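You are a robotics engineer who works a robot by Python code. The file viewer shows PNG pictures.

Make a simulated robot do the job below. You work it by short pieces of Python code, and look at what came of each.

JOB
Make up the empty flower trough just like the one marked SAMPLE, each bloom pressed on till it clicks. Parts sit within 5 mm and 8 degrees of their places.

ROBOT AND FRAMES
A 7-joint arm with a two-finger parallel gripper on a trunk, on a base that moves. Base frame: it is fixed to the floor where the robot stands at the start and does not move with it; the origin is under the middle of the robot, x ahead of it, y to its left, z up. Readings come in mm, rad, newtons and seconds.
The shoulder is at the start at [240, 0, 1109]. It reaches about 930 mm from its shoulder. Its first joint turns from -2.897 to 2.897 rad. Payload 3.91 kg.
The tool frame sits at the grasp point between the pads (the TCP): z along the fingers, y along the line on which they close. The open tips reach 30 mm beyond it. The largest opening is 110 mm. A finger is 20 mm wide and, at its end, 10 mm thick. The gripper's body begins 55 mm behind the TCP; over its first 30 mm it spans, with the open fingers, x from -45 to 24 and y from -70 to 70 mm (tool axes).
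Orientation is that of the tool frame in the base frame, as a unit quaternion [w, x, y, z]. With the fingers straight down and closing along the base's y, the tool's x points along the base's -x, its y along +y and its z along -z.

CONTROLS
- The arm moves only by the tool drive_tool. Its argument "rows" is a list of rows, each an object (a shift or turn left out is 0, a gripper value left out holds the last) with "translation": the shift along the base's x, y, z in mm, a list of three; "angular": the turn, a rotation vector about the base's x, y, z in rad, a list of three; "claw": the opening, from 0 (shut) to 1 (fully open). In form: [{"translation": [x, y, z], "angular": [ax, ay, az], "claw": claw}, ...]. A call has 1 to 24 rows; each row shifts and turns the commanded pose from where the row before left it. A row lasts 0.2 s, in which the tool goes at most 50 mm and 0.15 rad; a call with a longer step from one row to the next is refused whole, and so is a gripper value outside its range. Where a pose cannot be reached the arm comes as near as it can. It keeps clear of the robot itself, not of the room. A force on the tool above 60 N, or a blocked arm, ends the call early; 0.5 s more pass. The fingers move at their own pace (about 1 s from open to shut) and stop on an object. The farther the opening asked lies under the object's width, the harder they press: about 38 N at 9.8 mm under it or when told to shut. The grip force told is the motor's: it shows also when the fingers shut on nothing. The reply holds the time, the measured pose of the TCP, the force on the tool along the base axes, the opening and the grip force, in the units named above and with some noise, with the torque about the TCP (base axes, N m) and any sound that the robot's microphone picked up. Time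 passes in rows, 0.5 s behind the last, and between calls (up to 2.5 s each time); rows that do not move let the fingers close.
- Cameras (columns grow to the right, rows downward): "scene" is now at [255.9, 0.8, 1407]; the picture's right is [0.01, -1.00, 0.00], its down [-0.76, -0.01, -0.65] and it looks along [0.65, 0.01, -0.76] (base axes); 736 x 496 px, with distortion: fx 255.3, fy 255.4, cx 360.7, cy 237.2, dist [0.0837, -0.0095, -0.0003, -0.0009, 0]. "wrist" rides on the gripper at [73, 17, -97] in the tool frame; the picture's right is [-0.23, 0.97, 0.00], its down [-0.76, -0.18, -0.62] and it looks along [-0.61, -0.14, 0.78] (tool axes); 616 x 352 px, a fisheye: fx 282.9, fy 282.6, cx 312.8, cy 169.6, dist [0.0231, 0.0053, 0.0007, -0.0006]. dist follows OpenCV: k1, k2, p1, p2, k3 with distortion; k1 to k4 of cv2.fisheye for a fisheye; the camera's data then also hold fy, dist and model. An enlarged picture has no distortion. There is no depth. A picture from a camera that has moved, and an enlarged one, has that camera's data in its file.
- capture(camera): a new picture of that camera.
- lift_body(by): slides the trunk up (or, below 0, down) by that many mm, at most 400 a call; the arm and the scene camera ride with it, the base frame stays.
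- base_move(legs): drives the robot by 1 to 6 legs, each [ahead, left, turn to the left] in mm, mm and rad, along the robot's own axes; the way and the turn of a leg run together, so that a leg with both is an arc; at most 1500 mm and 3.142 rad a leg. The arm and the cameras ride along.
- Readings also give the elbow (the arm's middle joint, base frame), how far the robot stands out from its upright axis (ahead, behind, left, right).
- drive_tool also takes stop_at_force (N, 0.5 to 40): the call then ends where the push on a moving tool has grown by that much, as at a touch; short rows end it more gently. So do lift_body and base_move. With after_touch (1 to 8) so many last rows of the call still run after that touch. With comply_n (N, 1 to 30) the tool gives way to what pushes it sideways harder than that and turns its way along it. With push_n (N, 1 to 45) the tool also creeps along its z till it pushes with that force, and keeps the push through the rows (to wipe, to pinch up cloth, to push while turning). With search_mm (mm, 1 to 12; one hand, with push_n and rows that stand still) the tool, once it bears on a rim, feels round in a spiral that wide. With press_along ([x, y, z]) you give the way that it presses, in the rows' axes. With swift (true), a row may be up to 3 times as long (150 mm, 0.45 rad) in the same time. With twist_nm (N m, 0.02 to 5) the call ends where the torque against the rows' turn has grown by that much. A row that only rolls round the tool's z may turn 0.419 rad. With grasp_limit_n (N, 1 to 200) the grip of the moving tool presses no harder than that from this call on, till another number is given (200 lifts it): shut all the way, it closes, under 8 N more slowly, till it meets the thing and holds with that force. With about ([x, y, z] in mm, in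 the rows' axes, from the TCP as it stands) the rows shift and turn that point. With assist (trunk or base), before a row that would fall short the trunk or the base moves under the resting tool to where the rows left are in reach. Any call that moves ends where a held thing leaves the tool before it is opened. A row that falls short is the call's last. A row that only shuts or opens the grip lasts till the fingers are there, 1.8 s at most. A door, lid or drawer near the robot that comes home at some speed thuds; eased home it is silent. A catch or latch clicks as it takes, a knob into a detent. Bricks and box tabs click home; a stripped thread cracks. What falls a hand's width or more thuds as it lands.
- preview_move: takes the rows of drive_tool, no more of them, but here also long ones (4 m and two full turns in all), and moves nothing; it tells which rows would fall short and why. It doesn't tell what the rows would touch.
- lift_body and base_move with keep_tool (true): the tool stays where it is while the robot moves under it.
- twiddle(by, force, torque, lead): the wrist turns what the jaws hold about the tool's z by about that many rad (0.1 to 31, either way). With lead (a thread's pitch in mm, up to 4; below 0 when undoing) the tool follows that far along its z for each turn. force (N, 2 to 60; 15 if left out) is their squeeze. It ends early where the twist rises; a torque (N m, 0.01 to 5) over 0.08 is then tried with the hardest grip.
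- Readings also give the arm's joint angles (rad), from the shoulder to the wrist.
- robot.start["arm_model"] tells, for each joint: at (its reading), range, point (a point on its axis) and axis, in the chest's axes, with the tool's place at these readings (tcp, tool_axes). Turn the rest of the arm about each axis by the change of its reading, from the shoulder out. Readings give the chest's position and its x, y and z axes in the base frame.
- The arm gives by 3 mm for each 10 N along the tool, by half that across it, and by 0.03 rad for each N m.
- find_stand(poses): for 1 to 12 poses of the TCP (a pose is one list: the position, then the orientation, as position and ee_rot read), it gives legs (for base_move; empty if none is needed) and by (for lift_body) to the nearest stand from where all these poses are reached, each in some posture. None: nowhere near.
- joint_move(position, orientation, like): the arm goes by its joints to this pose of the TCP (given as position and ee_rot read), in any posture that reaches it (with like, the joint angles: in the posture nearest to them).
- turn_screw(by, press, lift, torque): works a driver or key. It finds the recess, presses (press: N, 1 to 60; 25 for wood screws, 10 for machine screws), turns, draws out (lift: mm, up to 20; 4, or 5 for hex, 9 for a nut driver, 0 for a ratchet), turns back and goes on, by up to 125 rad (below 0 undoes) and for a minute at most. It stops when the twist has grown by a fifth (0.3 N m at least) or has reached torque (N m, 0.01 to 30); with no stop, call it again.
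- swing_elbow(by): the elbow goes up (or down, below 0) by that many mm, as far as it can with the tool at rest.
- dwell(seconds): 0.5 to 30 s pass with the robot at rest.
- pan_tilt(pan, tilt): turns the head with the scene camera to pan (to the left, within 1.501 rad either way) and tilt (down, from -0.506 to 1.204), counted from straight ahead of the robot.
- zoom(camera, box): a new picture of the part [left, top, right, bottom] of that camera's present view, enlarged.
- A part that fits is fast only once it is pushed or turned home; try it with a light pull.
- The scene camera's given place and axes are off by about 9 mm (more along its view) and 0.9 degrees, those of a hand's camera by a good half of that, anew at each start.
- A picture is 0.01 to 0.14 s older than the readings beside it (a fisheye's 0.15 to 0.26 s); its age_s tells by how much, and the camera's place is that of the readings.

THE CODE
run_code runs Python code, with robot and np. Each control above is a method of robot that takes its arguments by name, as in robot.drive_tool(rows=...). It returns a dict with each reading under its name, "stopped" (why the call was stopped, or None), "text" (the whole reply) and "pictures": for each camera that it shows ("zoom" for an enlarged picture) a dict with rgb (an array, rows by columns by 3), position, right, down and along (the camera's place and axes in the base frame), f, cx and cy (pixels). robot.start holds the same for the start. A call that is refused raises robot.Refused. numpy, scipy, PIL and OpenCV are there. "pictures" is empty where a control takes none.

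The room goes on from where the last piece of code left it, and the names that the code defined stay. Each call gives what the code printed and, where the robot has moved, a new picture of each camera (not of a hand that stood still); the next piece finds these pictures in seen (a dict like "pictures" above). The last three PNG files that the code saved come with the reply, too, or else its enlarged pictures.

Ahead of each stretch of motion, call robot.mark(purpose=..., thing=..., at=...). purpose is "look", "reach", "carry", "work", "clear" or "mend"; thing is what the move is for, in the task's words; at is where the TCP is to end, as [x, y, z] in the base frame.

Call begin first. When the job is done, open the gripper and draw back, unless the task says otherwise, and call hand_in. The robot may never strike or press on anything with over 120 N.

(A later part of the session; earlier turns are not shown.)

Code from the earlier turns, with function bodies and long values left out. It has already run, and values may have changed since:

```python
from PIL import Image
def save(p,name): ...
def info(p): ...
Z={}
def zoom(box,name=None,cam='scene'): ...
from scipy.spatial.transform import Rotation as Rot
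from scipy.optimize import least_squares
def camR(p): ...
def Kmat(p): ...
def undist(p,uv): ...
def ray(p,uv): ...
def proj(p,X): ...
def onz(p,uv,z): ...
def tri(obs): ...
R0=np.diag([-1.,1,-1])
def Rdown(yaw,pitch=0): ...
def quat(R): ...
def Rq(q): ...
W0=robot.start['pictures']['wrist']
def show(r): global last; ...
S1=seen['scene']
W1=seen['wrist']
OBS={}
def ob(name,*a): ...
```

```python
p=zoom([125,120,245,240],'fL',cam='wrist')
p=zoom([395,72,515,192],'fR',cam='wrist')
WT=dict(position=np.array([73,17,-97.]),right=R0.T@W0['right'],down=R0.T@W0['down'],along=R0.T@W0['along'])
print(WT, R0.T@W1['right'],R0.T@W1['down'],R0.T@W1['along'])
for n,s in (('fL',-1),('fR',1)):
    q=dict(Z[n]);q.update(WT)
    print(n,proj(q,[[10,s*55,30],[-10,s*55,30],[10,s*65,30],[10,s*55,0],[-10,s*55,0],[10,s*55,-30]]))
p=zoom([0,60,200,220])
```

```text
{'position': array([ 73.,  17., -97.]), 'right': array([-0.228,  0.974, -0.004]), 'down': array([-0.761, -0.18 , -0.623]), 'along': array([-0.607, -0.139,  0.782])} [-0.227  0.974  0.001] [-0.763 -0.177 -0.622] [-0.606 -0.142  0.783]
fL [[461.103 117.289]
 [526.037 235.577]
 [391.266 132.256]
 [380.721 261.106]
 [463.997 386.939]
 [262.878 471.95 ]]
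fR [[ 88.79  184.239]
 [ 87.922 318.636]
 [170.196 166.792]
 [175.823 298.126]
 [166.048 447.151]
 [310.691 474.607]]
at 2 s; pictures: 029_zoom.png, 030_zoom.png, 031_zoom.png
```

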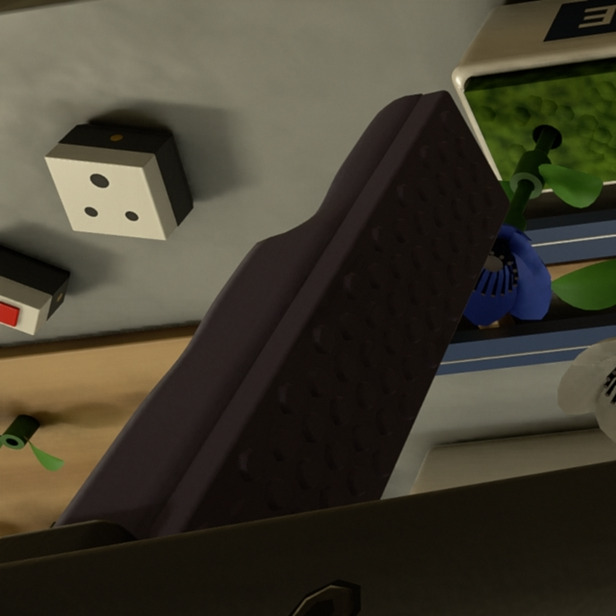

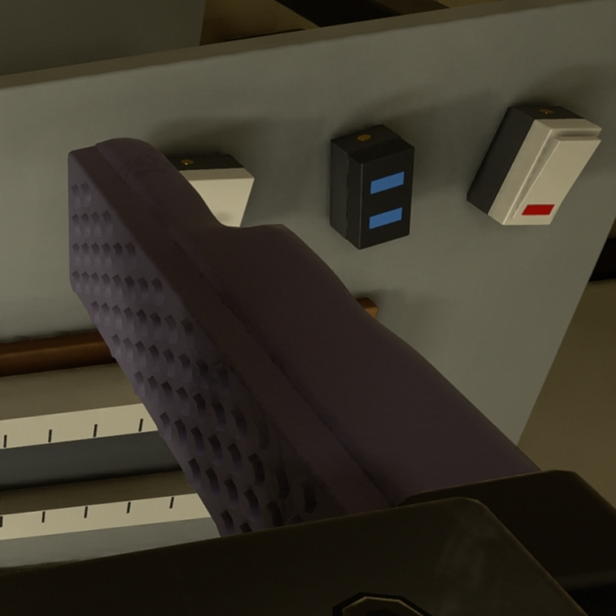

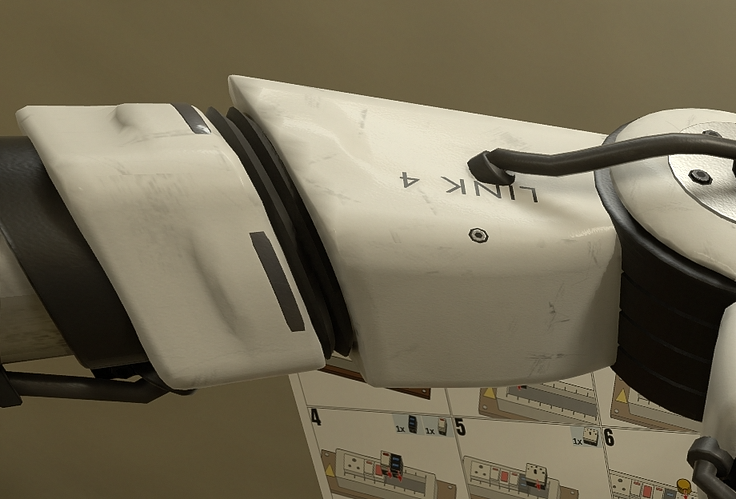

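```python
from scipy.sparse import lil_matrix
def orth(R):
    U,_,Vt=np.linalg.svd(R); return U@Vt
RW=orth(np.array([[-0.2275,0.9738,0],[-0.762,-0.178,-0.6226],[-0.6065,-0.1415,0.7825]]).T); PW=np.array([73,17,-97.])
def rv(v): return Rot.from_rotvec(v).as_matrix()
def ctype(p): return 'scene' if p['position'][2]>1330 and p['position'][0]<520 else 'wrist'
def vkey(p): return tuple(np.round(p['position'],1))
TOOLOBS=[('fL',(445,89),(10,-55.1,30)),('fL',(511,204),(-10,-55.1,30)),('fR',(67,151),(10,55.1,30)),('fR',(69,286),(-10,55.1,30))]
VT={vkey(W0):[(np.array(robot.start['position']),R0)],vkey(W1):[(np.array(last['position']),Rq(last['ee_rot']))]}
SCTOOL=[]  # (scene zoom name, uv, wrist view key, tool point)
SAMEZ=[['stM_h','stS_h','stL_h','rackBL','rackFL','rackFR','rackBR'],['l1','l2','l3'],['bB','bY','bR','bW'],['s_hR','s_hW','s_hB','s_mFR','s_mFL','s_mBL'],['rackFLb','rackFRb']]
CAL={'scene':np.zeros(6),'wrist':np.zeros(6)};VD={};PT={}
OBS['s_lW_R'].pop('s1')
def BA(verbose=True):
    names=[n for n,o in OBS.items() if len({vkey(Z[k]) for k in o})>1 or any(n in g for g in SAMEZ)]
    views={}
    for n in names:
        for k in OBS[n]: views.setdefault(vkey(Z[k]),Z[k])
    for k,uv,wp,X in SCTOOL: views.setdefault(vkey(Z[k]),Z[k]); views.setdefault(vkey(wp),wp)
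    vk=list(views); vi={k:i for i,k in enumerate(vk)}; ni={n:i for i,n in enumerate(names)}
    P0=np.array([views[k]['position'] for k in vk]);Rn=np.array([camR(views[k]) for k in vk]);ct=np.array([ctype(views[k])=='wrist' for k in vk]).astype(int)
    oi=[];ov=[];on=[];osig=[];olab=[]
    for n in names:
        for k,uv in OBS[n].items():
            oi.append(ni[n]);ov.append(vi[vkey(Z[k])]);c=np.r_[undist(Z[k],uv)[0],1];on.append(c/np.linalg.norm(c));osig.append(max(1.2/Z[k]['f'],0.0005 if ctype(Z[k])=='scene' else 0.001));olab.append((n,k))
    oi=np.array(oi);ov=np.array(ov);on=np.array(on);osig=np.array(osig)
    tn=np.array([np.r_[undist(Z[k],uv)[0],1] for k,uv,X in TOOLOBS]);tn/=np.linalg.norm(tn,axis=1)[:,None];tX=np.array([X for _,_,X in TOOLOBS],float)
    def init(n):
        if n in PT: return PT[n]
        o=OBS[n]
        if len({vkey(Z[k]) for k in o})>1: return tri([(cc(Z[k]),uv) for k,uv in o.items()])[0]
        k=list(o)[0]; return onz(cc(Z[k]),o[k],800)
    x0=np.r_[CAL['scene'],CAL['wrist'],np.concatenate([VD.get(k,np.zeros(6)) for k in vk]),np.concatenate([init(n) for n in names])]
    nv=len(vk)
    sn=[np.r_[undist(Z[k],uv)[0],1] for k,uv,wp,X in SCTOOL]
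    def res(x,det=False):
        cal=x[:12].reshape(2,6);vd=x[12:12+6*nv].reshape(-1,6);X=x[12+6*nv:].reshape(-1,3)
        Rv=rv(vd[:,3:])@Rn;Pv=P0+vd[:,:3]
        Pc=Pv+np.einsum('nij,nj->ni',Rv,cal[ct,:3]);Rc=Rv@rv(cal[:,3:])[ct]
        c=np.einsum('nji,nj->ni',Rc[ov],X[oi]-Pc[ov]);d=np.linalg.norm(c,axis=1)[:,None];e=c/d-on
        if det: return e*d
        out=[(e/osig[:,None]).ravel(),cal[0]/[5,5,8,.009,.009,.009],cal[1]/[3,3,4.5,.005,.005,.005],(vd/[.7,.7,.7,.002,.002,.002]).ravel()]
        c=(tX-PW-RW@cal[1,:3])@(RW@rv(cal[1,3:]));c/=np.linalg.norm(c,axis=1)[:,None];out.append(((c-tn)/0.003).ravel())
        for k in vk:
            for (pt,Rt) in VT.get(k,[]):
                i=vi[k];RT=Rv[i]@RW.T;out.append((Pv[i]-RT@PW-pt)/0.7);M=RT@Rt.T;out.append(np.array([M[2,1],M[0,2],M[1,0]])/0.002)
        for (k,uv,wp,Xt),s in zip(SCTOOL,sn):
            i=vi[vkey(wp)];j=vi[vkey(Z[k])];RT=Rv[i]@RW.T;Xw=Pv[i]+RT@(np.array(Xt)-PW);c=Rc[j].T@(Xw-Pc[j]);out.append((c/np.linalg.norm(c)-s/np.linalg.norm(s))/0.0008)
        for g in SAMEZ:
            zz=np.array([X[ni[n],2] for n in g if n in ni])
            if len(zz)>1: out.append((zz-zz.mean())/0.25)
        return np.concatenate(out)
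    xs=np.r_[np.tile([1,1,1,.002,.002,.002],2+nv),np.ones(3*len(names))]
    s=least_squares(res,x0,x_scale=xs,loss='soft_l1',f_scale=2.0,max_nfev=30)
    x=s.x;CAL['scene']=x[:6];CAL['wrist']=x[6:12]
    for k in vk: VD[k]=x[12+6*vi[k]:18+6*vi[k]]
    for n in names: PT[n]=x[12+6*nv+3*ni[n]:15+6*nv+3*ni[n]]
    sd=np.sqrt(np.diag(np.linalg.pinv(s.jac.T@s.jac)))
    if verbose:
        print('cost',s.cost,'scene',CAL['scene']*[1,1,1,1e3,1e3,1e3],'+-',sd[:6]*[1,1,1,1e3,1e3,1e3]);print('wrist',CAL['wrist']*[1,1,1,1e3,1e3,1e3],'+-',sd[6:12]*[1,1,1,1e3,1e3,1e3])
        e=np.linalg.norm(res(x,True),axis=1);print('rms',np.sqrt((e**2).mean()),[(olab[i],round(e[i],1)) for i in np.argsort(-e)[:6]])
def cc(p):
    vd=VD.get(vkey(p));cal=CAL[ctype(p)]
    R=camR(p);P=np.array(p['position'],float)
    if vd is not None: R=rv(vd[3:])@R;P=P+vd[:3]
    elif vkey(p) in VT:
        L=VT[vkey(p)];P=(P+sum(a+b@PW for a,b in L))/(1+len(L));R=orth(R+sum(b@RW for a,b in L))
    q=dict(p);q['position']=P+R@cal[:3];R=R@rv(cal[3:]);q['right'],q['down'],q['along']=R.T
    return q
BA()
for n,v in PT.items(): print(n,v)
print(VD)
```

```text
cost 78.81532856136319 scene [-6.782 -0.045 20.608 -2.536 -7.931 -0.195] +- [3.136 2.27  3.167 4.959 3.39  3.267]
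wrist [ 2.693  4.004 -1.09  -3.246  0.188  5.734] +- [0.732 0.66  0.675 4.068 4.044 2.624]
rms 0.8959862924441617 [(('s_lW_R', 's0a'), np.float64(8.0)), (('s_lB_L', 's0b'), np.float64(1.8)), (('s_lR_L', 's1'), np.float64(1.6)), (('s_mFR', 's1'), np.float64(1.3)), (('s_lW_R', 'w1'), np.float64(1.2)), (('s_lB_L', 'w1'), np.float64(1.1))]
stM_tip [1016.718  111.968  914.095]
stS_tip [1003.498   14.56   879.358]
stL_tip [999.2   -89.509 949.62 ]
stM_col [1014.908  113.092  864.108]
stS_col [1003.105   14.906  829.404]
stL_col [998.024 -88.022 898.977]
stM_h [1011.738  115.2    788.691]
stS_h [1002.647   15.39   788.697]
stL_h [993.838 -84.886 788.66 ]
rackBL [1033.541  143.46   788.716]
rackFL [995.272 147.101 788.679]
rackFR [ 971.464 -112.98   788.664]
rackBR [1010.819 -116.458  788.69 ]
rackFLb [994.736 146.789 759.09 ]
rackFRb [ 971.493 -113.268  759.084]
l1 [812.096 137.526 776.773]
l2 [802.717  32.246 776.783]
l3 [793.594 -72.867 776.769]
l1L [810.972 174.613 789.032]
l1R [812.434 100.059 791.431]
l2L [812.865  67.795 790.486]
l2R [791.682  -3.541 790.391]
l3L [784.597 -37.011 789.906]
l3R [ 801.831 -108.906  790.016]
bB [908.663 144.395 785.169]
bY [901.328  64.211 785.15 ]
bR [894.335 -16.063 785.161]
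bW [887.273 -95.868 785.161]
mossBR [1060.261  239.099  761.915]
mossFRb [1011.072  256.473  748.028]
s_hR [671.198 591.391 817.58 ]
s_hW [665.068 520.826 817.629]
s_hB [658.611 449.888 817.655]
s_bR [672.19  591.33  939.504]
s_bW [666.054 519.777 974.923]
s_bB [659.617 449.9   903.71 ]
s_lR_L [665.185 628.649 902.955]
s_lR_R [679.503 554.571 903.093]
s_lW_L [680.878 554.594 939.202]
s_lW_R [651.956 485.703 939.258]
s_lB_L [656.144 486.978 868.637]
s_lR [672.167 591.114 889.819]
s_lW [665.944 520.134 925.022]
s_lB [658.907 449.829 854.931]
s_mFR [629.458 423.91  817.423]
s_mFL [647.488 621.98  817.39 ]
s_mBL [700.411 616.77  817.551]
{(np.float64(255.9), np.float64(0.8), np.float64(1407.0)): array([-0.359, -0.41 ,  0.062, -0.001,  0.   ,  0.   ]), (np.float64(461.9), np.float64(226.1), np.float64(1406.7)): array([ 0.429,  0.54 , -0.135,  0.001,  0.   , -0.   ]), (np.float64(431.4), np.float64(655.3), np.float64(1232.9)): array([ 0.128, -0.302, -0.404, -0.001,  0.001, -0.001]), (np.float64(225.9), np.float64(429.4), np.float64(1233.4)): array([-0.484,  0.714,  0.474, -0.001, -0.   ,  0.001])}
at 2 s; pictures: none, as the robot has not moved
```

```python
OBS['s_lW_R'].pop('s0a'); SAMEZ.append(['s_lW_L','s_lW_R'])
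ob('mossBL','t1',(201,51));ob('mossFL','t1',(154,118));ob('mossFR','t1',(516,215))
ob('mossH1','t1',(226,96));ob('mossH2','t1',(351,129));ob('mossH3','t1',(481,163))
SAMEZ.append(['mossBL','mossFL','mossFR','mossBR','mossH1','mossH2','mossH3'])
BA()
for n in SAMEZ[-1]: print(n,PT[n])
for uv in [(303,291),(463,304)]: print(onz(cc(Z['t1']),uv,803.5))
from scipy.interpolate import BSpline
CMD={'p':np.array(last['position'],float),'R':Rq(last['ee_rot']),'claw':1.0}
def plan(pts,R=None,claw=None,v=42,rot=(0,1),clawat=0.0,nmin=2,rad=45):
    "rounded polyline from the commanded pose through pts, eased in and out"
    P=[CMD['p']]+[np.array(q,float) for q in pts];C=[P[0]]
    for i in range(1,len(P)-1):
        a,b,c=P[i-1],P[i],P[i+1];la=np.linalg.norm(a-b);lc=np.linalg.norm(c-b)
        rr=rad[i-1] if hasattr(rad,'__len__') else rad
        A=b+(a-b)/la*min(rr,la*(0.5 if i>1 else 1));B=b+(c-b)/lc*min(rr,lc*(0.5 if i<len(P)-2 else 1))
        for t in np.linspace(0,1,15): C.append((1-t)**2*A+2*t*(1-t)*b+t*t*B)
    C.append(P[-1]);C=np.array(C);s=np.r_[0,np.cumsum(np.linalg.norm(np.diff(C,axis=0),axis=1)+1e-9)];L=s[-1]
    w=np.zeros(3) if R is None else Rot.from_matrix(R@CMD['R'].T).as_rotvec()
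    for n in range(nmin,60):
        k=np.arange(n);sp=np.minimum(np.minimum((k+1)/2.5,(n-k)/3.0),1);u=np.r_[0,np.cumsum(sp)]/sp.sum()
        ur=np.clip((u-rot[0])/(rot[1]-rot[0]),0,1)
        if np.diff(u).max()*L<=v and np.diff(ur).max()*np.linalg.norm(w)<=0.145: break
    Q=np.array([np.interp(u*L,s,C[:,j]) for j in range(3)]).T;rows=[]
    for i in range(n):
        row={'translation':[float(a) for a in Q[i+1]-Q[i]],'angular':[float(a) for a in w*(ur[i+1]-ur[i])]}
        if claw is not None and u[i]>=clawat-1e-9: row['claw']=float(claw)
        rows.append(row)
    return rows
def drive(rows,**kw):
    r=robot.drive_tool(rows=rows,**kw)
    for row in rows:
        CMD['p']=CMD['p']+np.array(row.get('translation',[0,0,0]));CMD['R']=rv(row.get('angular',[0,0,0]))@CMD['R'];CMD['claw']=row.get('claw',CMD['claw'])
    show(r)
    print('cmd',CMD['p'],'err',np.array(r['position'])-CMD['p'],'rot err',Rot.from_matrix(Rq(r['ee_rot'])@CMD['R'].T).as_rotvec())
    return r
mc=np.mean([PT[n] for n in ['mossH1','mossH2','mossH3']],0);d=PT['mossH1']-PT['mossH3'];myaw=np.arctan2(-d[0],d[1]);print(mc,np.degrees(myaw))
rows=plan([(950,355,1010)],Rdown(myaw-np.pi/2),claw=0.75)
print(len(rows));print(robot.preview_move(rows=rows+[{'translation':[100,-10,-130]},{'translation':[0,0,-95]}])['text'])
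rows2=plan([(950,355,1010)],Rdown(myaw+np.pi/2),claw=0.75)
print(robot.preview_move(rows=rows2+[{'translation':[100,-10,-130]},{'translation':[0,0,-95]}])['text'])
```

```text
cost 45.36013491118598 scene [-6.301 -1.159 20.88  -3.574 -8.318 -0.307] +- [3.119 2.28  3.17  5.029 3.388 3.274]
wrist [ 2.703  3.843 -1.107 -4.294  0.052  6.334] +- [0.731 0.676 0.676 4.189 4.038 2.635]
rms 0.4267839125004139 [(('s_lB_L', 's0b'), np.float64(1.6)), (('s_lR_L', 's1'), np.float64(1.6)), (('s_mFR', 's1'), np.float64(1.3)), (('s_lB_L', 'w1'), np.float64(1.1)), (('s_lR_R', 's0a'), np.float64(1.0)), (('s_mFR', 'w1'), np.float64(0.9))]
mossBL [1123.278  424.876  761.708]
mossFL [1074.301  441.91   761.708]
mossFR [1011.144  255.694  761.708]
mossBR [1060.607  238.997  761.708]
mossH1 [1090.255  407.207  761.708]
mossH2 [1067.511  340.644  761.708]
mossH3 [1044.917  273.9    761.708]
[931.287 346.142 803.5  ]
[924.866 275.988 803.5  ]
[1067.561  340.583  761.708] -18.783243863823905
15
every row is in reach
would fall short: row 13, 14, 15, 16, 17 (row 13: joint 7 at its end (1 is at the shoulder); short by 9.0 mm and 0.017 rad; another posture of the arm reaches the last pose; with assist the robot looks for a place from which the rows are in reach)
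at 2 s; pictures: scene, wrist
```

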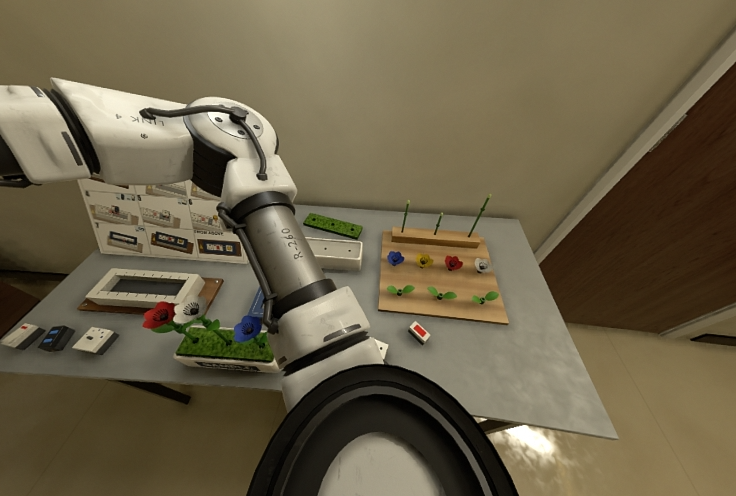

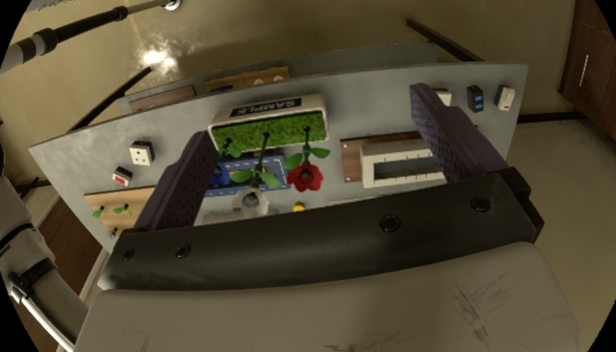

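```python
robot.mark(purpose='reach',thing='moss slab',at=[1067,341,786])
rows=plan([(760,475,1090),(965,350,965)],Rdown(myaw-np.pi/2),claw=0.75,rad=150,v=45)
r=drive(rows)
print({k:(v['position'],v['age_s']) for k,v in r['pictures'].items()})
```

```text
clock: 6.4
position: [965.4, 350.4, 966.4]
ee_rot: [0.001, 0.813, 0.583, 0.0]
wrist_force: [0.0, -0.7, -0.5]
ft_torque: [-0.04, 0.0, 0.02]
opening: 82.9
gripper_force: 0.2
joint angles: [0.595, 1.7, -1.531, 1.653, -1.442, 1.6, -0.182]
elbow: [761.0, 52.1, 1159.0]
joints allow a turn about the tool's z of: [3.316, -2.793]
trunk travel left (down, up): [-624.0, 59.0]
robot x, y, heading: [203.3, 219.6, -0.003]
stands out: [825.0, 340.0, 340.0, 340.0]
chest position: [345.1, 222.8, 1108.1]
chest axes: [[1.0, 0.0001, 0.0], [-0.0001, 1.0, 0.0], [0.0, 0.0, 1.0]]
head pan, tilt: [0.009, 0.862]
cmd [965. 350. 965.] err [0.4 0.4 1.4] rot err [-0.002 -0.001  0.001]
{}
at 6 s; pictures: scene, wrist
```

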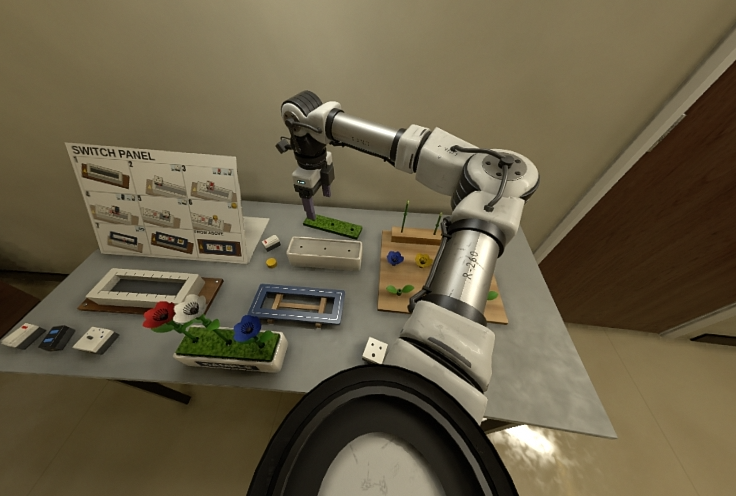

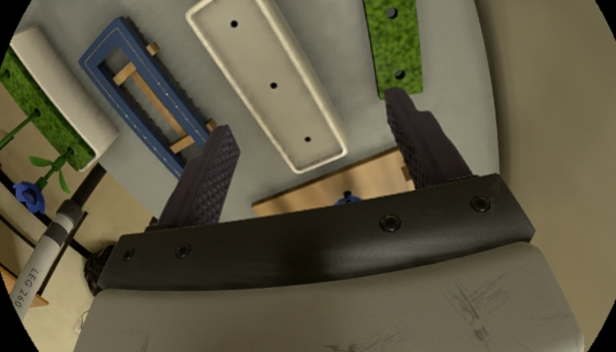

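```python
def reg(cmd=True):
    w=seen['wrist'];L=[(np.array(last['position'],float),Rq(last['ee_rot']))]
    if cmd: L.append((CMD['p'].copy(),CMD['R'].copy()))
    VT[vkey(w)]=L;RT=camR(w)@RW.T
    print('tool from cam',w['position']-RT@PW,'reading',last['position'],'cmd',CMD['p'],'scene',seen['scene']['position'],seen['scene']['along'].tolist());return w
W2=reg();S2=seen['scene']
p=zoom([175,0,365,190],'w2a',cam='wrist');print(p['position'],W2['position'])
p=zoom([320,0,470,130],'w2b',cam='wrist')
p=zoom([275,190,375,275],'t2')
```

```text
tool from cam [966.326 347.781 966.959] reading [965.4, 350.4, 966.4] cmd [965. 350. 965.] scene [ 460.3  224.5 1407.2] [0.6511, 0.0061, -0.759]
[1005.7  411.8 1063.8] [1005.7  411.8 1063.8]
at 6 s; pictures: 037_zoom.png, 038_zoom.png, 039_zoom.png
```

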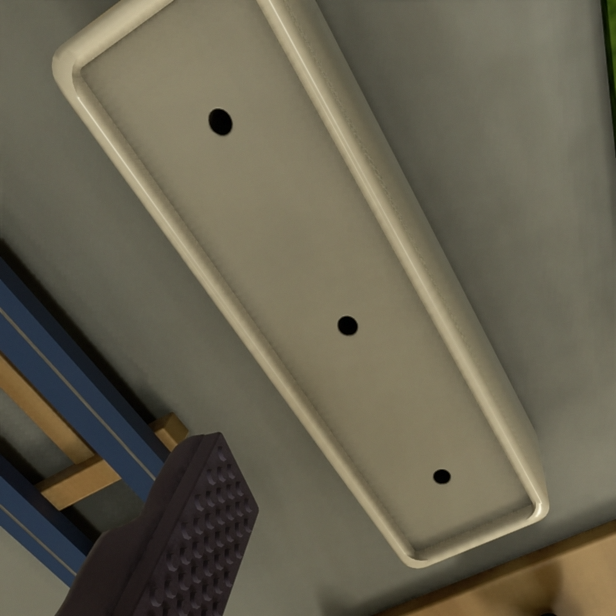

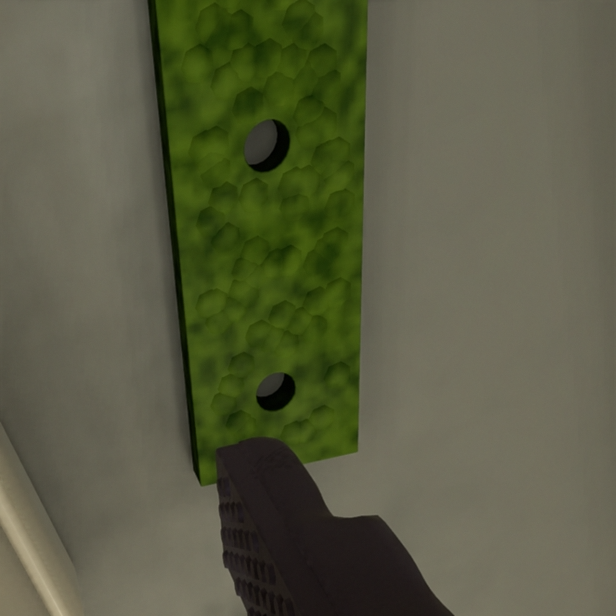

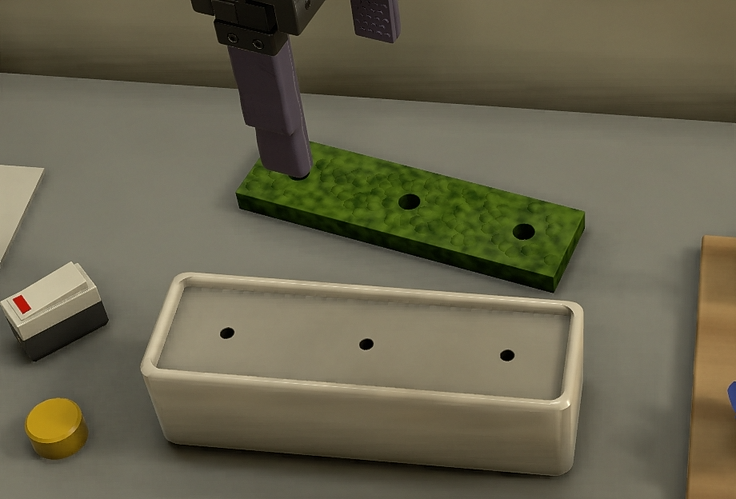

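```python
p=zoom([205,305,295,378],'s2')
p=zoom([0,40,150,220],'w2c',cam='wrist')
p=zoom([260,120,360,230],'h2')
```

```text
at 6 s; pictures: 040_zoom.png, 041_zoom.png, 042_zoom.png
```

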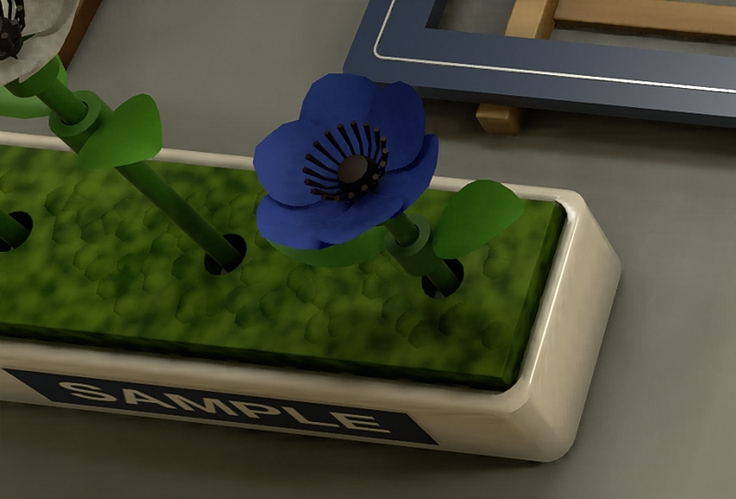

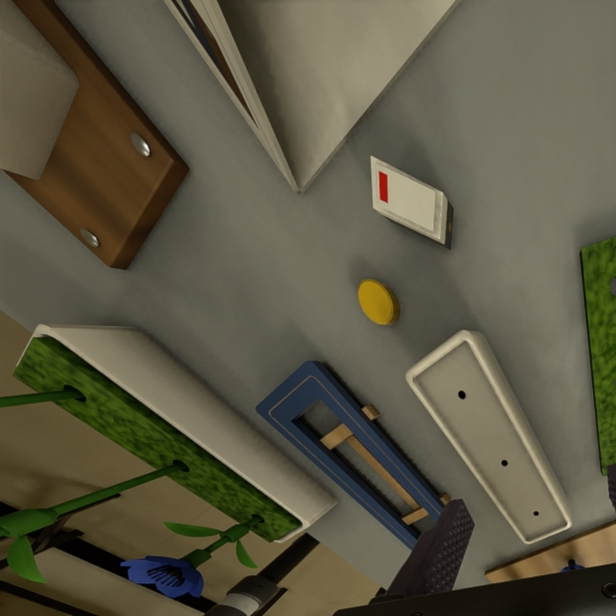

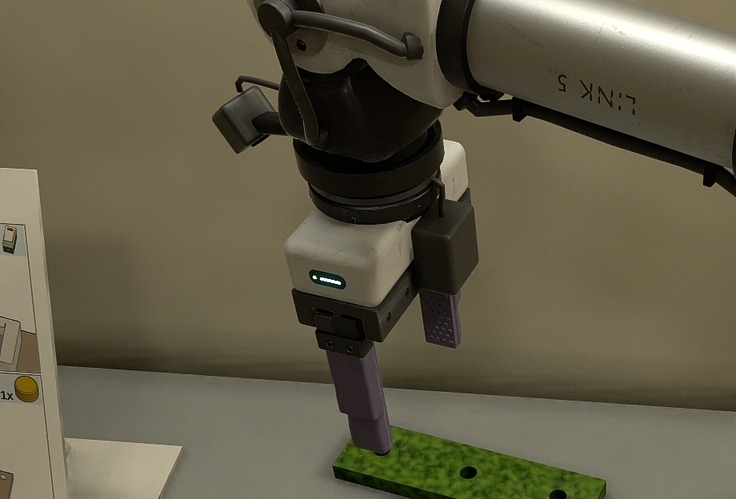

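```python
def blob(p,uv,r=16,dark=True):
    g=np.asarray(p['rgb']).astype(float).mean(2);u,v=int(uv[0]),int(uv[1]);u0,v0=max(u-r,0),max(v-r,0);w=g[v0:v+r+1,u0:u+r+1]
    lo=np.percentile(w,3);hi=np.median(np.r_[w[0],w[-1],w[:,0],w[:,-1]]);m=np.clip(((hi-w)/(hi-lo)-0.25)/0.5,0,1)
    yy,xx=np.mgrid[:w.shape[0],:w.shape[1]];return (float((m*xx).sum()/m.sum()+u0),float((m*yy).sum()/m.sum()+v0))
print(undist(Z['t1'],blob(Z['t1'],(303,291))),undist(Z['t2'],blob(Z['t2'],(366,344))))
print(undist(Z['t1'],blob(Z['t1'],(463,304))),undist(Z['t2'],blob(Z['t2'],(507,355))))
SPOSE=dict(position=np.array([461.2,225.0,1406.8]),right=S2['right'],down=S2['down'],along=S2['along'])
for k in Z:
    if ctype(Z[k])=='scene' and Z[k]['position'][0]>400: Z[k]=dict(Z[k]);Z[k].update(SPOSE)
def zoom(box,name=None,cam='scene'):
    p=dict(robot.zoom(camera=cam,box=[int(b) for b in box])['pictures']['zoom'])
    if cam=='scene': p['raw']=p['position'];p.update(SPOSE)
    if name: Z[name]=p
    return p
ob('tH1','t2',blob(Z['t2'],(227,333)),'w2a',blob(Z['w2a'],(220,122),22))
ob('tH2','t2',blob(Z['t2'],(366,344)),'w2a',blob(Z['w2a'],(347,325),22))
ob('tH3','t2',blob(Z['t2'],(507,355)),'w2a',blob(Z['w2a'],(442,476),22))
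SAMEZ.append(['tH1','tH2','tH3'])
ob('mossH2','w2b',(267,145));ob('mossH3','w2b',(275.5,391));ob('mossBR','w2b',(358,452));ob('mossFR','w2b',(201,486))
ob('mossFL','w2c',(582,246))
ob('s_hR','w2c',(75,393));ob('s_hW','w2c',(181,466));ob('s_hB','w2c',(257,519))
ob('s_lB_R','s2',(524,204),'w2c',(256,569));ob('s_lB_L','w2c',(163,522));ob('s_lW_R','s2',(152,95),'w2c',(46,583))
ob('s_mBR','s2',(561,201),'s0b',(574,230))
TOOLOBS+=[('w2a',(221,432),(10,-41.4,30)),('w2a',(259,510),(-10,-41.4,30)),('w2b',(216,448),(10,41.4,30))]
SCTOOL+=[('t2',(394,43),W2,(-10,41.4,30)),('t2',(356,35),W2,(10,41.4,30))]
BA()
for n in ['mossH1','mossH2','mossH3','mossBL','mossFL','mossFR','mossBR','mossFRb','tH1','tH2','tH3','s_hR','s_hW','s_hB','s_lB_L','s_lB_R','s_lW_L','s_lW_R','s_lR_L','s_lR_R']: print(n,PT[n])
print(VD[vkey(W2)])
```

```text
[[-0.138  0.045]] [[-0.139  0.044]]
[[-0.044  0.052]] [[-0.046  0.052]]
cost 165.9434616217976 scene [-10.038   4.13   13.423   0.567  -3.848   0.989] +- [1.935 1.96  1.861 2.631 2.603 2.256]
wrist [ 3.627  4.168 -1.089 -1.117 -6.837  9.475] +- [0.475 0.482 0.517 2.787 2.27  2.176]
rms 1.1214267831548008 [(('s_lW_R', 's2'), np.float64(10.1)), (('s_lW_R', 'w1'), np.float64(4.3)), (('s_lW_R', 'w2c'), np.float64(2.7)), (('s_hB', 'w2c'), np.float64(2.1)), (('s_lB_R', 'w2c'), np.float64(2.0)), (('s_lB_L', 's0b'), np.float64(1.8))]
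mossH1 [1080.757  404.396  770.499]
mossH2 [1057.882  338.138  770.513]
mossH3 [1035.057  272.052  770.516]
mossBL [1113.779  421.864  770.499]
mossFL [1065.07   439.006  770.487]
mossFR [1001.304  254.492  770.483]
mossBR [1050.992  237.364  770.498]
mossFRb [1001.729  254.728  756.886]
tH1 [928.584 414.655 812.183]
tH2 [922.245 345.278 812.181]
tH3 [915.908 276.037 812.171]
s_hR [664.66  588.394 824.725]
s_hW [658.393 518.681 824.723]
s_hB [651.715 448.322 824.692]
s_lB_L [649.769 485.722 874.877]
s_lB_R [656.61  411.486 876.137]
s_lW_L [673.827 552.91  945.567]
s_lW_R [648.591 485.158 945.831]
s_lR_L [658.588 625.598 909.549]
s_lR_R [672.827 552.64  909.194]
[-0.511  1.906 -1.059  0.003  0.    -0.001]
at 6 s; pictures: none, as the robot has not moved
```

```python
for k in ['t1','s1','b1a','b1b','b1c']:
    for f in ('position','right','down','along'): Z[k][f]=S1[f]
OBS['s_lW_R'].pop('s2')
ob('tH2','t1',blob(Z['t1'],(303,291)));ob('tH3','t1',blob(Z['t1'],(463,304)))
ob('mossH2','t2',(409.5,201.5));ob('mossH3','t2',(524,231.5));ob('mossFL','t2',(236,192));ob('mossBR','t2',(585,212));ob('mossFR','t2',(556,277));ob('mossFRb','t2',(555,293))
ob('s_hW','s2',(226,254));ob('s_hB','s2',(442,278));ob('s_bB','s2',(353,169));ob('s_mFR','s2',(504,379))
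BA()
for n in ['mossH1','mossH2','mossH3','mossFRb','tH1','tH2','tH3','s_hR','s_hW','s_hB']: print(n,PT[n])
for k,v in VD.items(): print(np.array(k),v*[1,1,1,1e3,1e3,1e3])
print(proj(cc(Z['s2']),PT['s_lW_R']))
from PIL import ImageDraw
def crop(p,c,h,name,s=4,pts=None,gain=1.0):
    a=np.clip(np.asarray(p['rgb']).astype(float)*gain,0,255).astype(np.uint8)
    x0,y0=int(c[0]-h),int(c[1]-h);im=Image.fromarray(a).crop((x0,y0,x0+2*h,y0+2*h)).resize((2*h*s,2*h*s),Image.BICUBIC)
    if pts is not None:
        d=ImageDraw.Draw(im)
        for u,v in pts: u=(u-x0+.5)*s;v=(v-y0+.5)*s;d.ellipse([u-1.5,v-1.5,u+1.5,v+1.5],fill=(255,0,255))
    im.save(name)
crop(Z['w2c'],(140,490),140,'a.png',3,proj(cc(Z['w2c']),[PT[n] for n in PT if n.startswith('s_')]),1.8)
```

```text
cost 76.46798925420167 scene [-11.507   2.899  13.6    -0.288  -2.111  -0.019] +- [1.815 1.835 1.738 2.522 2.451 2.073]
wrist [ 3.63   3.873 -1.088 -2.964 -6.748  9.088] +- [0.471 0.481 0.512 2.798 2.263 2.152]
rms 0.5901279111029311 [(('s_lW_R', 'w2c'), np.float64(2.5)), (('s_hB', 'w2c'), np.float64(2.5)), (('s_hW', 'w2c'), np.float64(2.2)), (('s_lB_L', 'w2c'), np.float64(1.9)), (('s_lB_L', 's0b'), np.float64(1.7)), (('s_hR', 'w2c'), np.float64(1.7))]
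mossH1 [1079.958  404.22   771.128]
mossH2 [1057.484  338.204  771.136]
mossH3 [1034.811  272.235  771.155]
mossFRb [1001.199  254.756  757.919]
tH1 [928.455 414.353 812.266]
tH2 [922.162 344.959 812.273]
tH3 [915.872 275.583 812.266]
s_hR [665.177 588.364 825.073]
s_hW [658.904 518.656 825.076]
s_hB [652.257 448.66  825.098]
[ 255.9    0.8 1407. ] [-0.161 -0.029  0.196  0.392 -0.387  0.399]
[ 461.9  226.1 1406.7] [ 0.401  0.158 -0.257  0.266  0.102 -0.493]
[ 431.4  655.3 1232.9] [-0.368 -1.014 -0.178 -3.456  2.146 -2.426]
[ 225.9  429.4 1233.4] [-0.313  1.044  0.633  0.488 -1.316  1.754]
[ 461.2  225.  1406.8] [-0.219  0.019 -0.038 -0.579  0.303  0.167]
[1005.7  411.8 1063.8] [-0.457  1.854 -1.034  2.839  0.534 -0.5  ]
[[155.738 150.369]]
at 6 s; pictures: a.png
```

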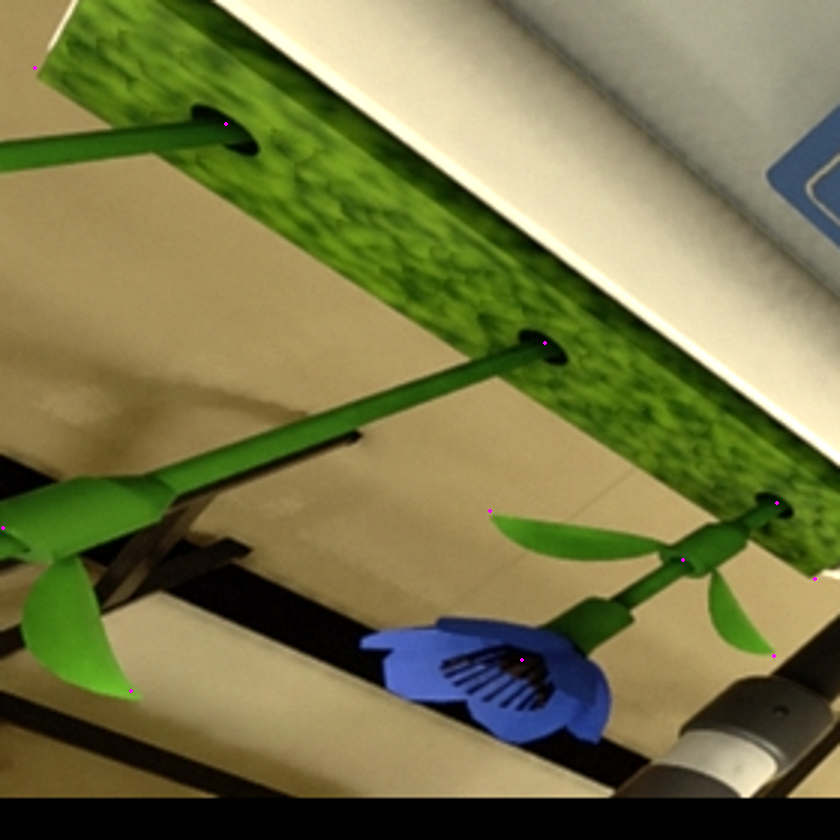

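```python
d=PT['mossH1']-PT['mossH3'];myaw=np.arctan2(-d[0],d[1]);print(np.degrees(myaw))
d=PT['mossFL']-PT['mossFR'];print(np.degrees(np.arctan2(-d[0],d[1])),np.linalg.norm(d),np.linalg.norm(PT['mossFR']-PT['mossBR']))
robot.mark(purpose='reach',thing='moss slab',at=[1057,338,794])
r=drive(plan([(1050,339,890),(1057.5,338.2,840)],Rdown(myaw-np.pi/2),claw=0.70))
```

```text
-18.883921339229936
-18.871921656835575 194.73028661214843 52.22132182805918
clock: 8.0
position: [1057.6, 337.6, 842.0]
ee_rot: [0.001, 0.813, 0.583, -0.001]
wrist_force: [0.1, -0.7, -0.1]
ft_torque: [-0.01, 0.03, 0.0]
opening: 77.1
gripper_force: 0.1
joint angles: [0.435, 1.527, -1.684, 1.239, -1.576, 1.452, -0.436]
elbow: [784.4, 103.4, 1087.1]
joints allow a turn about the tool's z of: [3.491, -2.443]
trunk travel left (down, up): [-624.0, 59.0]
robot x, y, heading: [203.3, 219.6, -0.003]
stands out: [917.0, 340.0, 340.0, 340.0]
chest position: [345.2, 222.8, 1108.1]
chest axes: [[1.0, 0.0001, -0.0001], [-0.0001, 1.0, 0.0], [0.0001, 0.0, 1.0]]
head pan, tilt: [0.009, 0.862]
cmd [1057.5  338.2  840. ] err [ 0.1 -0.6  2. ] rot err [-0.003  0.     0.003]
at 8 s; pictures: scene, wrist
```

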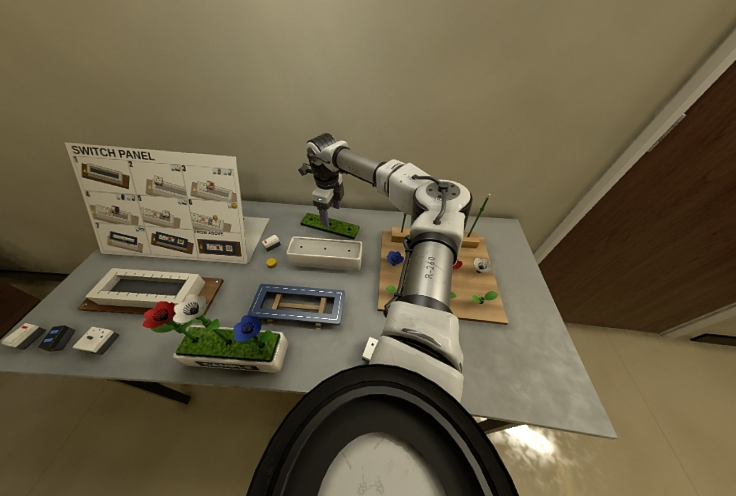

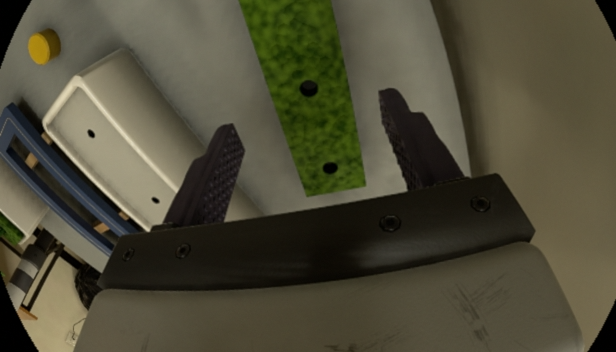

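```python
W3=reg()
p=zoom([215,0,445,230],'w3a',cam='wrist')
p=zoom([20,20,220,260],'w3b',cam='wrist')
p=zoom([285,195,375,265],'t3')
```

```text
tool from cam [1057.641  337.153  840.178] reading [1057.6, 337.6, 842.0] cmd [1057.5  338.2  840. ] scene [ 460.4  224.5 1407.2] [0.651, 0.0061, -0.759]
at 8 s; pictures: 045_zoom.png, 046_zoom.png, 047_zoom.png
```

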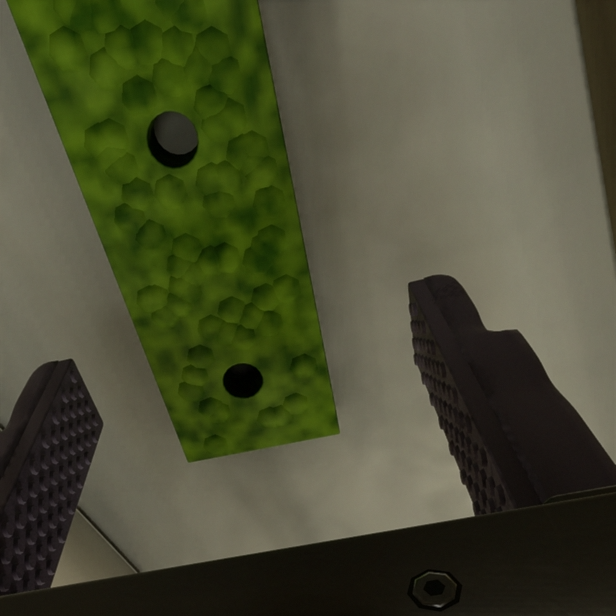

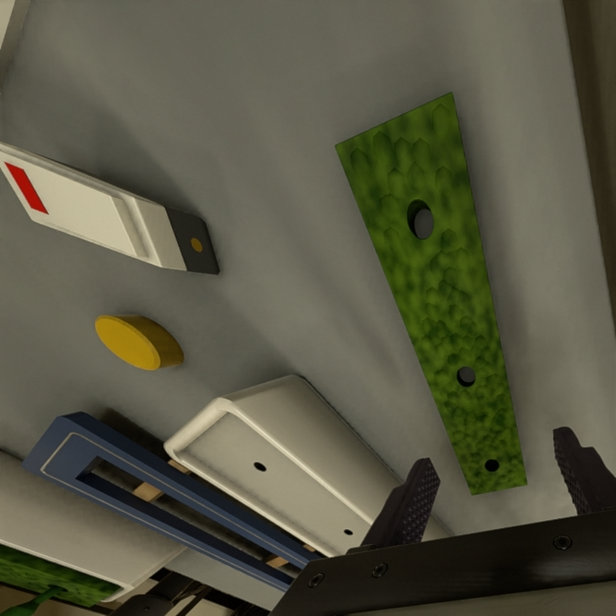

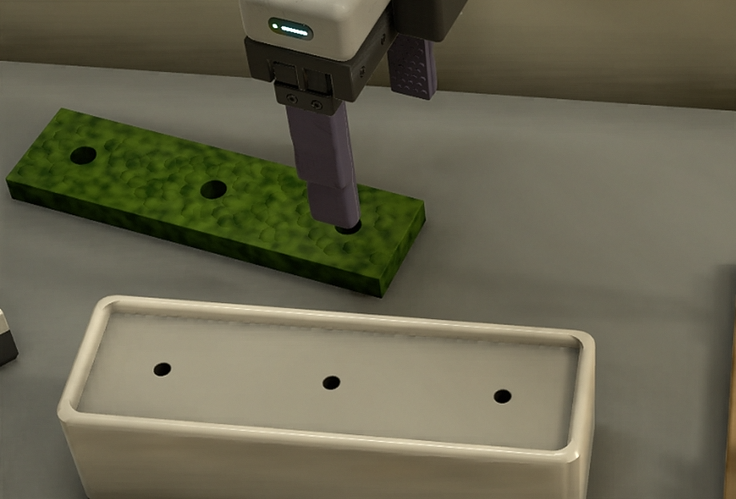

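```python
a=robot.capture(camera='scene')['pictures']['scene'];b=robot.capture(camera='wrist')['pictures']['wrist']
save(b,'b.png')
df=np.abs(a['rgb'].astype(float)-S2['rgb'].astype(float)).mean(2)
Image.fromarray(np.vstack([a['rgb'],np.repeat(np.clip(df*5,0,255).astype(np.uint8)[...,None],3,2)])).save('a.png')
p=zoom([270,195,360,265],'t3b');save(p,'c.png')
print(a['position'],b['position'],W3['position'],Z['w3a']['position'])
```

```text
[ 460.3  224.5 1407.2] [1096.4  401.2  938.9] [1097.1  401.3  936.9] [1096.4  401.2  938.9]
at 8 s; pictures: b.png, a.png, c.png
```

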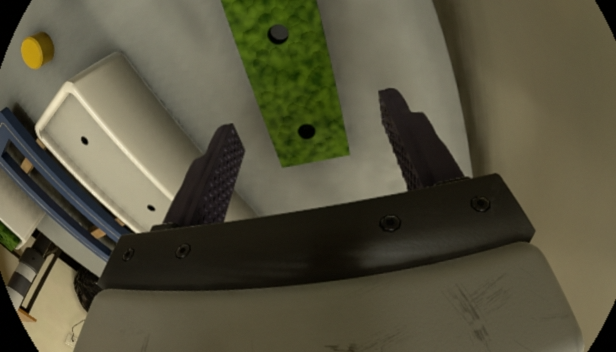

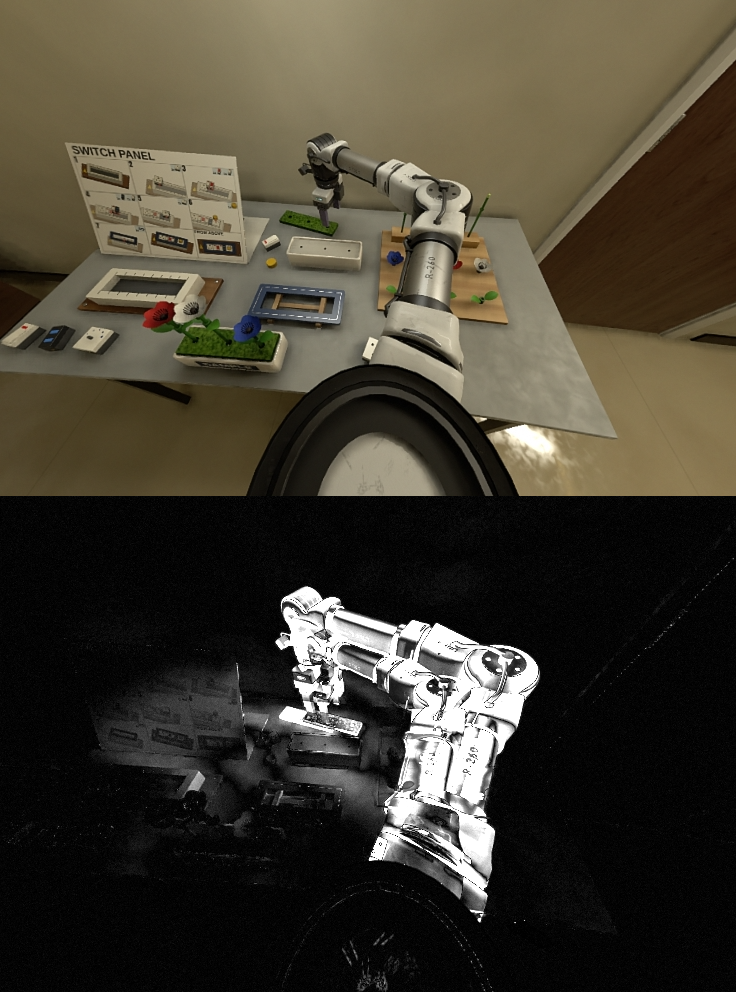

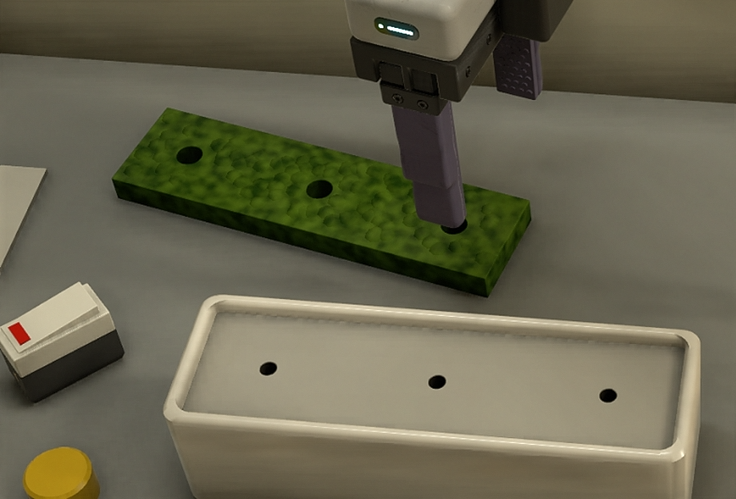

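```python
def reg(cmd=True):
    w=robot.capture(camera='wrist')['pictures']['wrist'];L=[(np.array(last['position'],float),Rq(last['ee_rot']))]
    if cmd: L.append((CMD['p'].copy(),CMD['R'].copy()))
    s=seen.get('wrist')
    if s is not None and vkey(s)!=vkey(w) and np.linalg.norm(s['position']-w['position'])<5: RT=camR(s)@RW.T;L.append((s['position']-RT@PW,RT))
    VT[vkey(w)]=L;RT=camR(w)@RW.T
    print('tool from cam',w['position']-RT@PW,'others',[a for a,b in L],'scene',seen['scene']['position'],seen['scene']['along'].tolist());return w
W3=reg()
ob('m2H1','t3',(83.5,155),'w3b',(420,219));ob('m2H2','t3',(213.5,189),'w3a',(172.5,139.5));ob('m2H3','w3a',(243,380.5))
ob('m2FR','t3',(382,280),'w3a',(188,462));ob('m2BR','t3',(425,202),'w3a',(340,433));ob('m2FL','t3',(6,179),'w3b',(335,145));ob('m2BL','t3',(62,108),'w3b',(452,92));ob('m2FRb','t3',(382,298))
SAMEZ[-2]+=['m2H1','m2H2','m2H3','m2FR','m2BR','m2FL','m2BL'];print(SAMEZ[-2])
ob('tH1','w3b',blob(Z['w3b'],(260,467),12));ob('tH2','w3b',blob(Z['w3b'],(348,532),9))
TOOLOBS+=[('w3a',(73,359),(10,-38.5,30)),('w3a',(104,425),(-10,-38.5,30)),('w3a',(407,283),(10,38.5,30))]
SCTOOL+=[('t3',(430,100),W3,(-10,38.5,30)),('t3',(391,91),W3,(10,38.5,30))]
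BA()
for n in ['m2H1','m2H2','m2H3','m2FR','m2BR','m2FL','m2BL','mossFRb','tH1','tH2','tH3']: print(n,PT[n])
for k,v in VD.items(): print(np.array(k),v*[1,1,1,1e3,1e3,1e3])
d=PT['m2FL']+PT['m2BL']-PT['m2FR']-PT['m2BR'];myaw=np.arctan2(-d[0],d[1]);print(np.degrees(myaw),np.linalg.norm(d)/2)
for uv in [(0,54),(736,104)]: print('table back edge',onz(cc(Z['t3b']),uv,757))
print('card corner',onz(cc(Z['t3b']),(46,169),757))
```

```text
tool from cam [1056.955  337.243  842.046] others [array([1057.6,  337.6,  842. ]), array([1057.5,  338.2,  840. ]), array([1057.641,  337.153,  840.178])] scene [ 460.4  224.5 1407.2] [0.651, 0.0061, -0.759]
['mossBL', 'mossFL', 'mossFR', 'mossBR', 'mossH1', 'mossH2', 'mossH3', 'm2H1', 'm2H2', 'm2H3', 'm2FR', 'm2BR', 'm2FL', 'm2BL']
cost 774.6905580632935 scene [-16.477   3.296  13.494   1.064   7.737   1.896] +- [1.942 1.759 1.718 2.266 2.584 2.173]
wrist [  3.976   3.016  -1.719  -8.806 -10.111  11.089] +- [0.462 0.447 0.486 2.667 2.368 2.091]
rms 5.452586020262553 [(('m2H2', 't3'), np.float64(29.6)), (('m2H1', 'w3b'), np.float64(28.0)), (('m2BL', 'w3b'), np.float64(27.5)), (('m2FL', 'w3b'), np.float64(27.2)), (('m2BR', 't3'), np.float64(27.2)), (('m2FR', 't3'), np.float64(26.7))]
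m2H1 [1088.36   476.14   775.265]
m2H2 [1064.908  382.968  775.475]
m2H3 [1042.1    317.808  775.286]
m2FR [1009.971  303.099  775.513]
m2BR [1058.4    286.132  775.547]
m2FL [1071.974  510.783  775.255]
m2BL [1120.981  492.989  775.241]
mossFRb [997.495 250.336 763.35 ]
tH1 [928.008 410.485 814.497]
tH2 [921.271 341.416 814.544]
tH3 [914.632 272.127 814.625]
[ 255.9    0.8 1407. ] [-0.648  0.17   0.653  2.189 -0.832  1.474]
[ 461.9  226.1 1406.7] [ 0.53  -0.623 -0.387  0.119  0.062 -0.429]
[ 431.4  655.3 1232.9] [ 0.067 -1.705 -0.266 -4.241  1.112 -3.153]
[ 225.9  429.4 1233.4] [-0.368  1.032  0.593  0.394 -0.927  1.72 ]
[ 461.2  225.  1406.8] [ 0.095  0.617 -0.329 -2.706  0.713 -1.313]
[1005.7  411.8 1063.8] [-0.984 -1.089 -0.616 -1.412  1.068 -2.034]
[1096.4  401.2  938.9] [ 0.73   2.146 -1.279  3.679  0.496  0.714]
-16.72734900329228 216.42869272680417
table back edge [1180.022  596.867  757.   ]
table back edge [1145.94   215.528  757.   ]
card corner [1096.595  553.728  757.   ]
at 8 s; pictures: none, as the robot has not moved
```

```python
p=zoom([215,0,445,230],'w3c',cam='wrist');print(info(p));print(info(Z['w3a']))
print(undist(Z['w3a'],(243,380.5)),undist(b,(306,131)),b['age_s'])
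p=zoom([20,20,220,260],'w3d',cam='wrist')
p=zoom([285,195,375,265],'t3c');print(info(p))
```

```text
{'position': array([1096.4,  401.2,  938.9]), 'right': array([ 0.849, -0.528,  0.003]), 'down': array([-0.414, -0.662,  0.624]), 'along': array([-0.328, -0.531, -0.781]), 'f': 629.3, 'cx': 256.0, 'cy': 465.7, 'age_s': 0.256}
{'position': array([1096.4,  401.2,  938.9]), 'right': array([ 0.849, -0.528,  0.003]), 'down': array([-0.414, -0.662,  0.624]), 'along': array([-0.328, -0.531, -0.781]), 'f': 629.3, 'cx': 256.0, 'cy': 465.7, 'age_s': 0.256}
[[-0.021 -0.135]] [[-0.024 -0.137]] 0.256
{'position': array([ 461.2,  225. , 1406.8]), 'right': array([ 0.009, -1.   ,  0.   ]), 'down': array([-0.759, -0.007, -0.651]), 'along': array([ 0.651,  0.006, -0.759]), 'f': 1825.6, 'cx': 585.2, 'cy': 300.9, 'age_s': 0.021, 'raw': array([ 460.3,  224.5, 1407.2])}
at 8 s; pictures: 052_zoom.png, 053_zoom.png, 054_zoom.png
```

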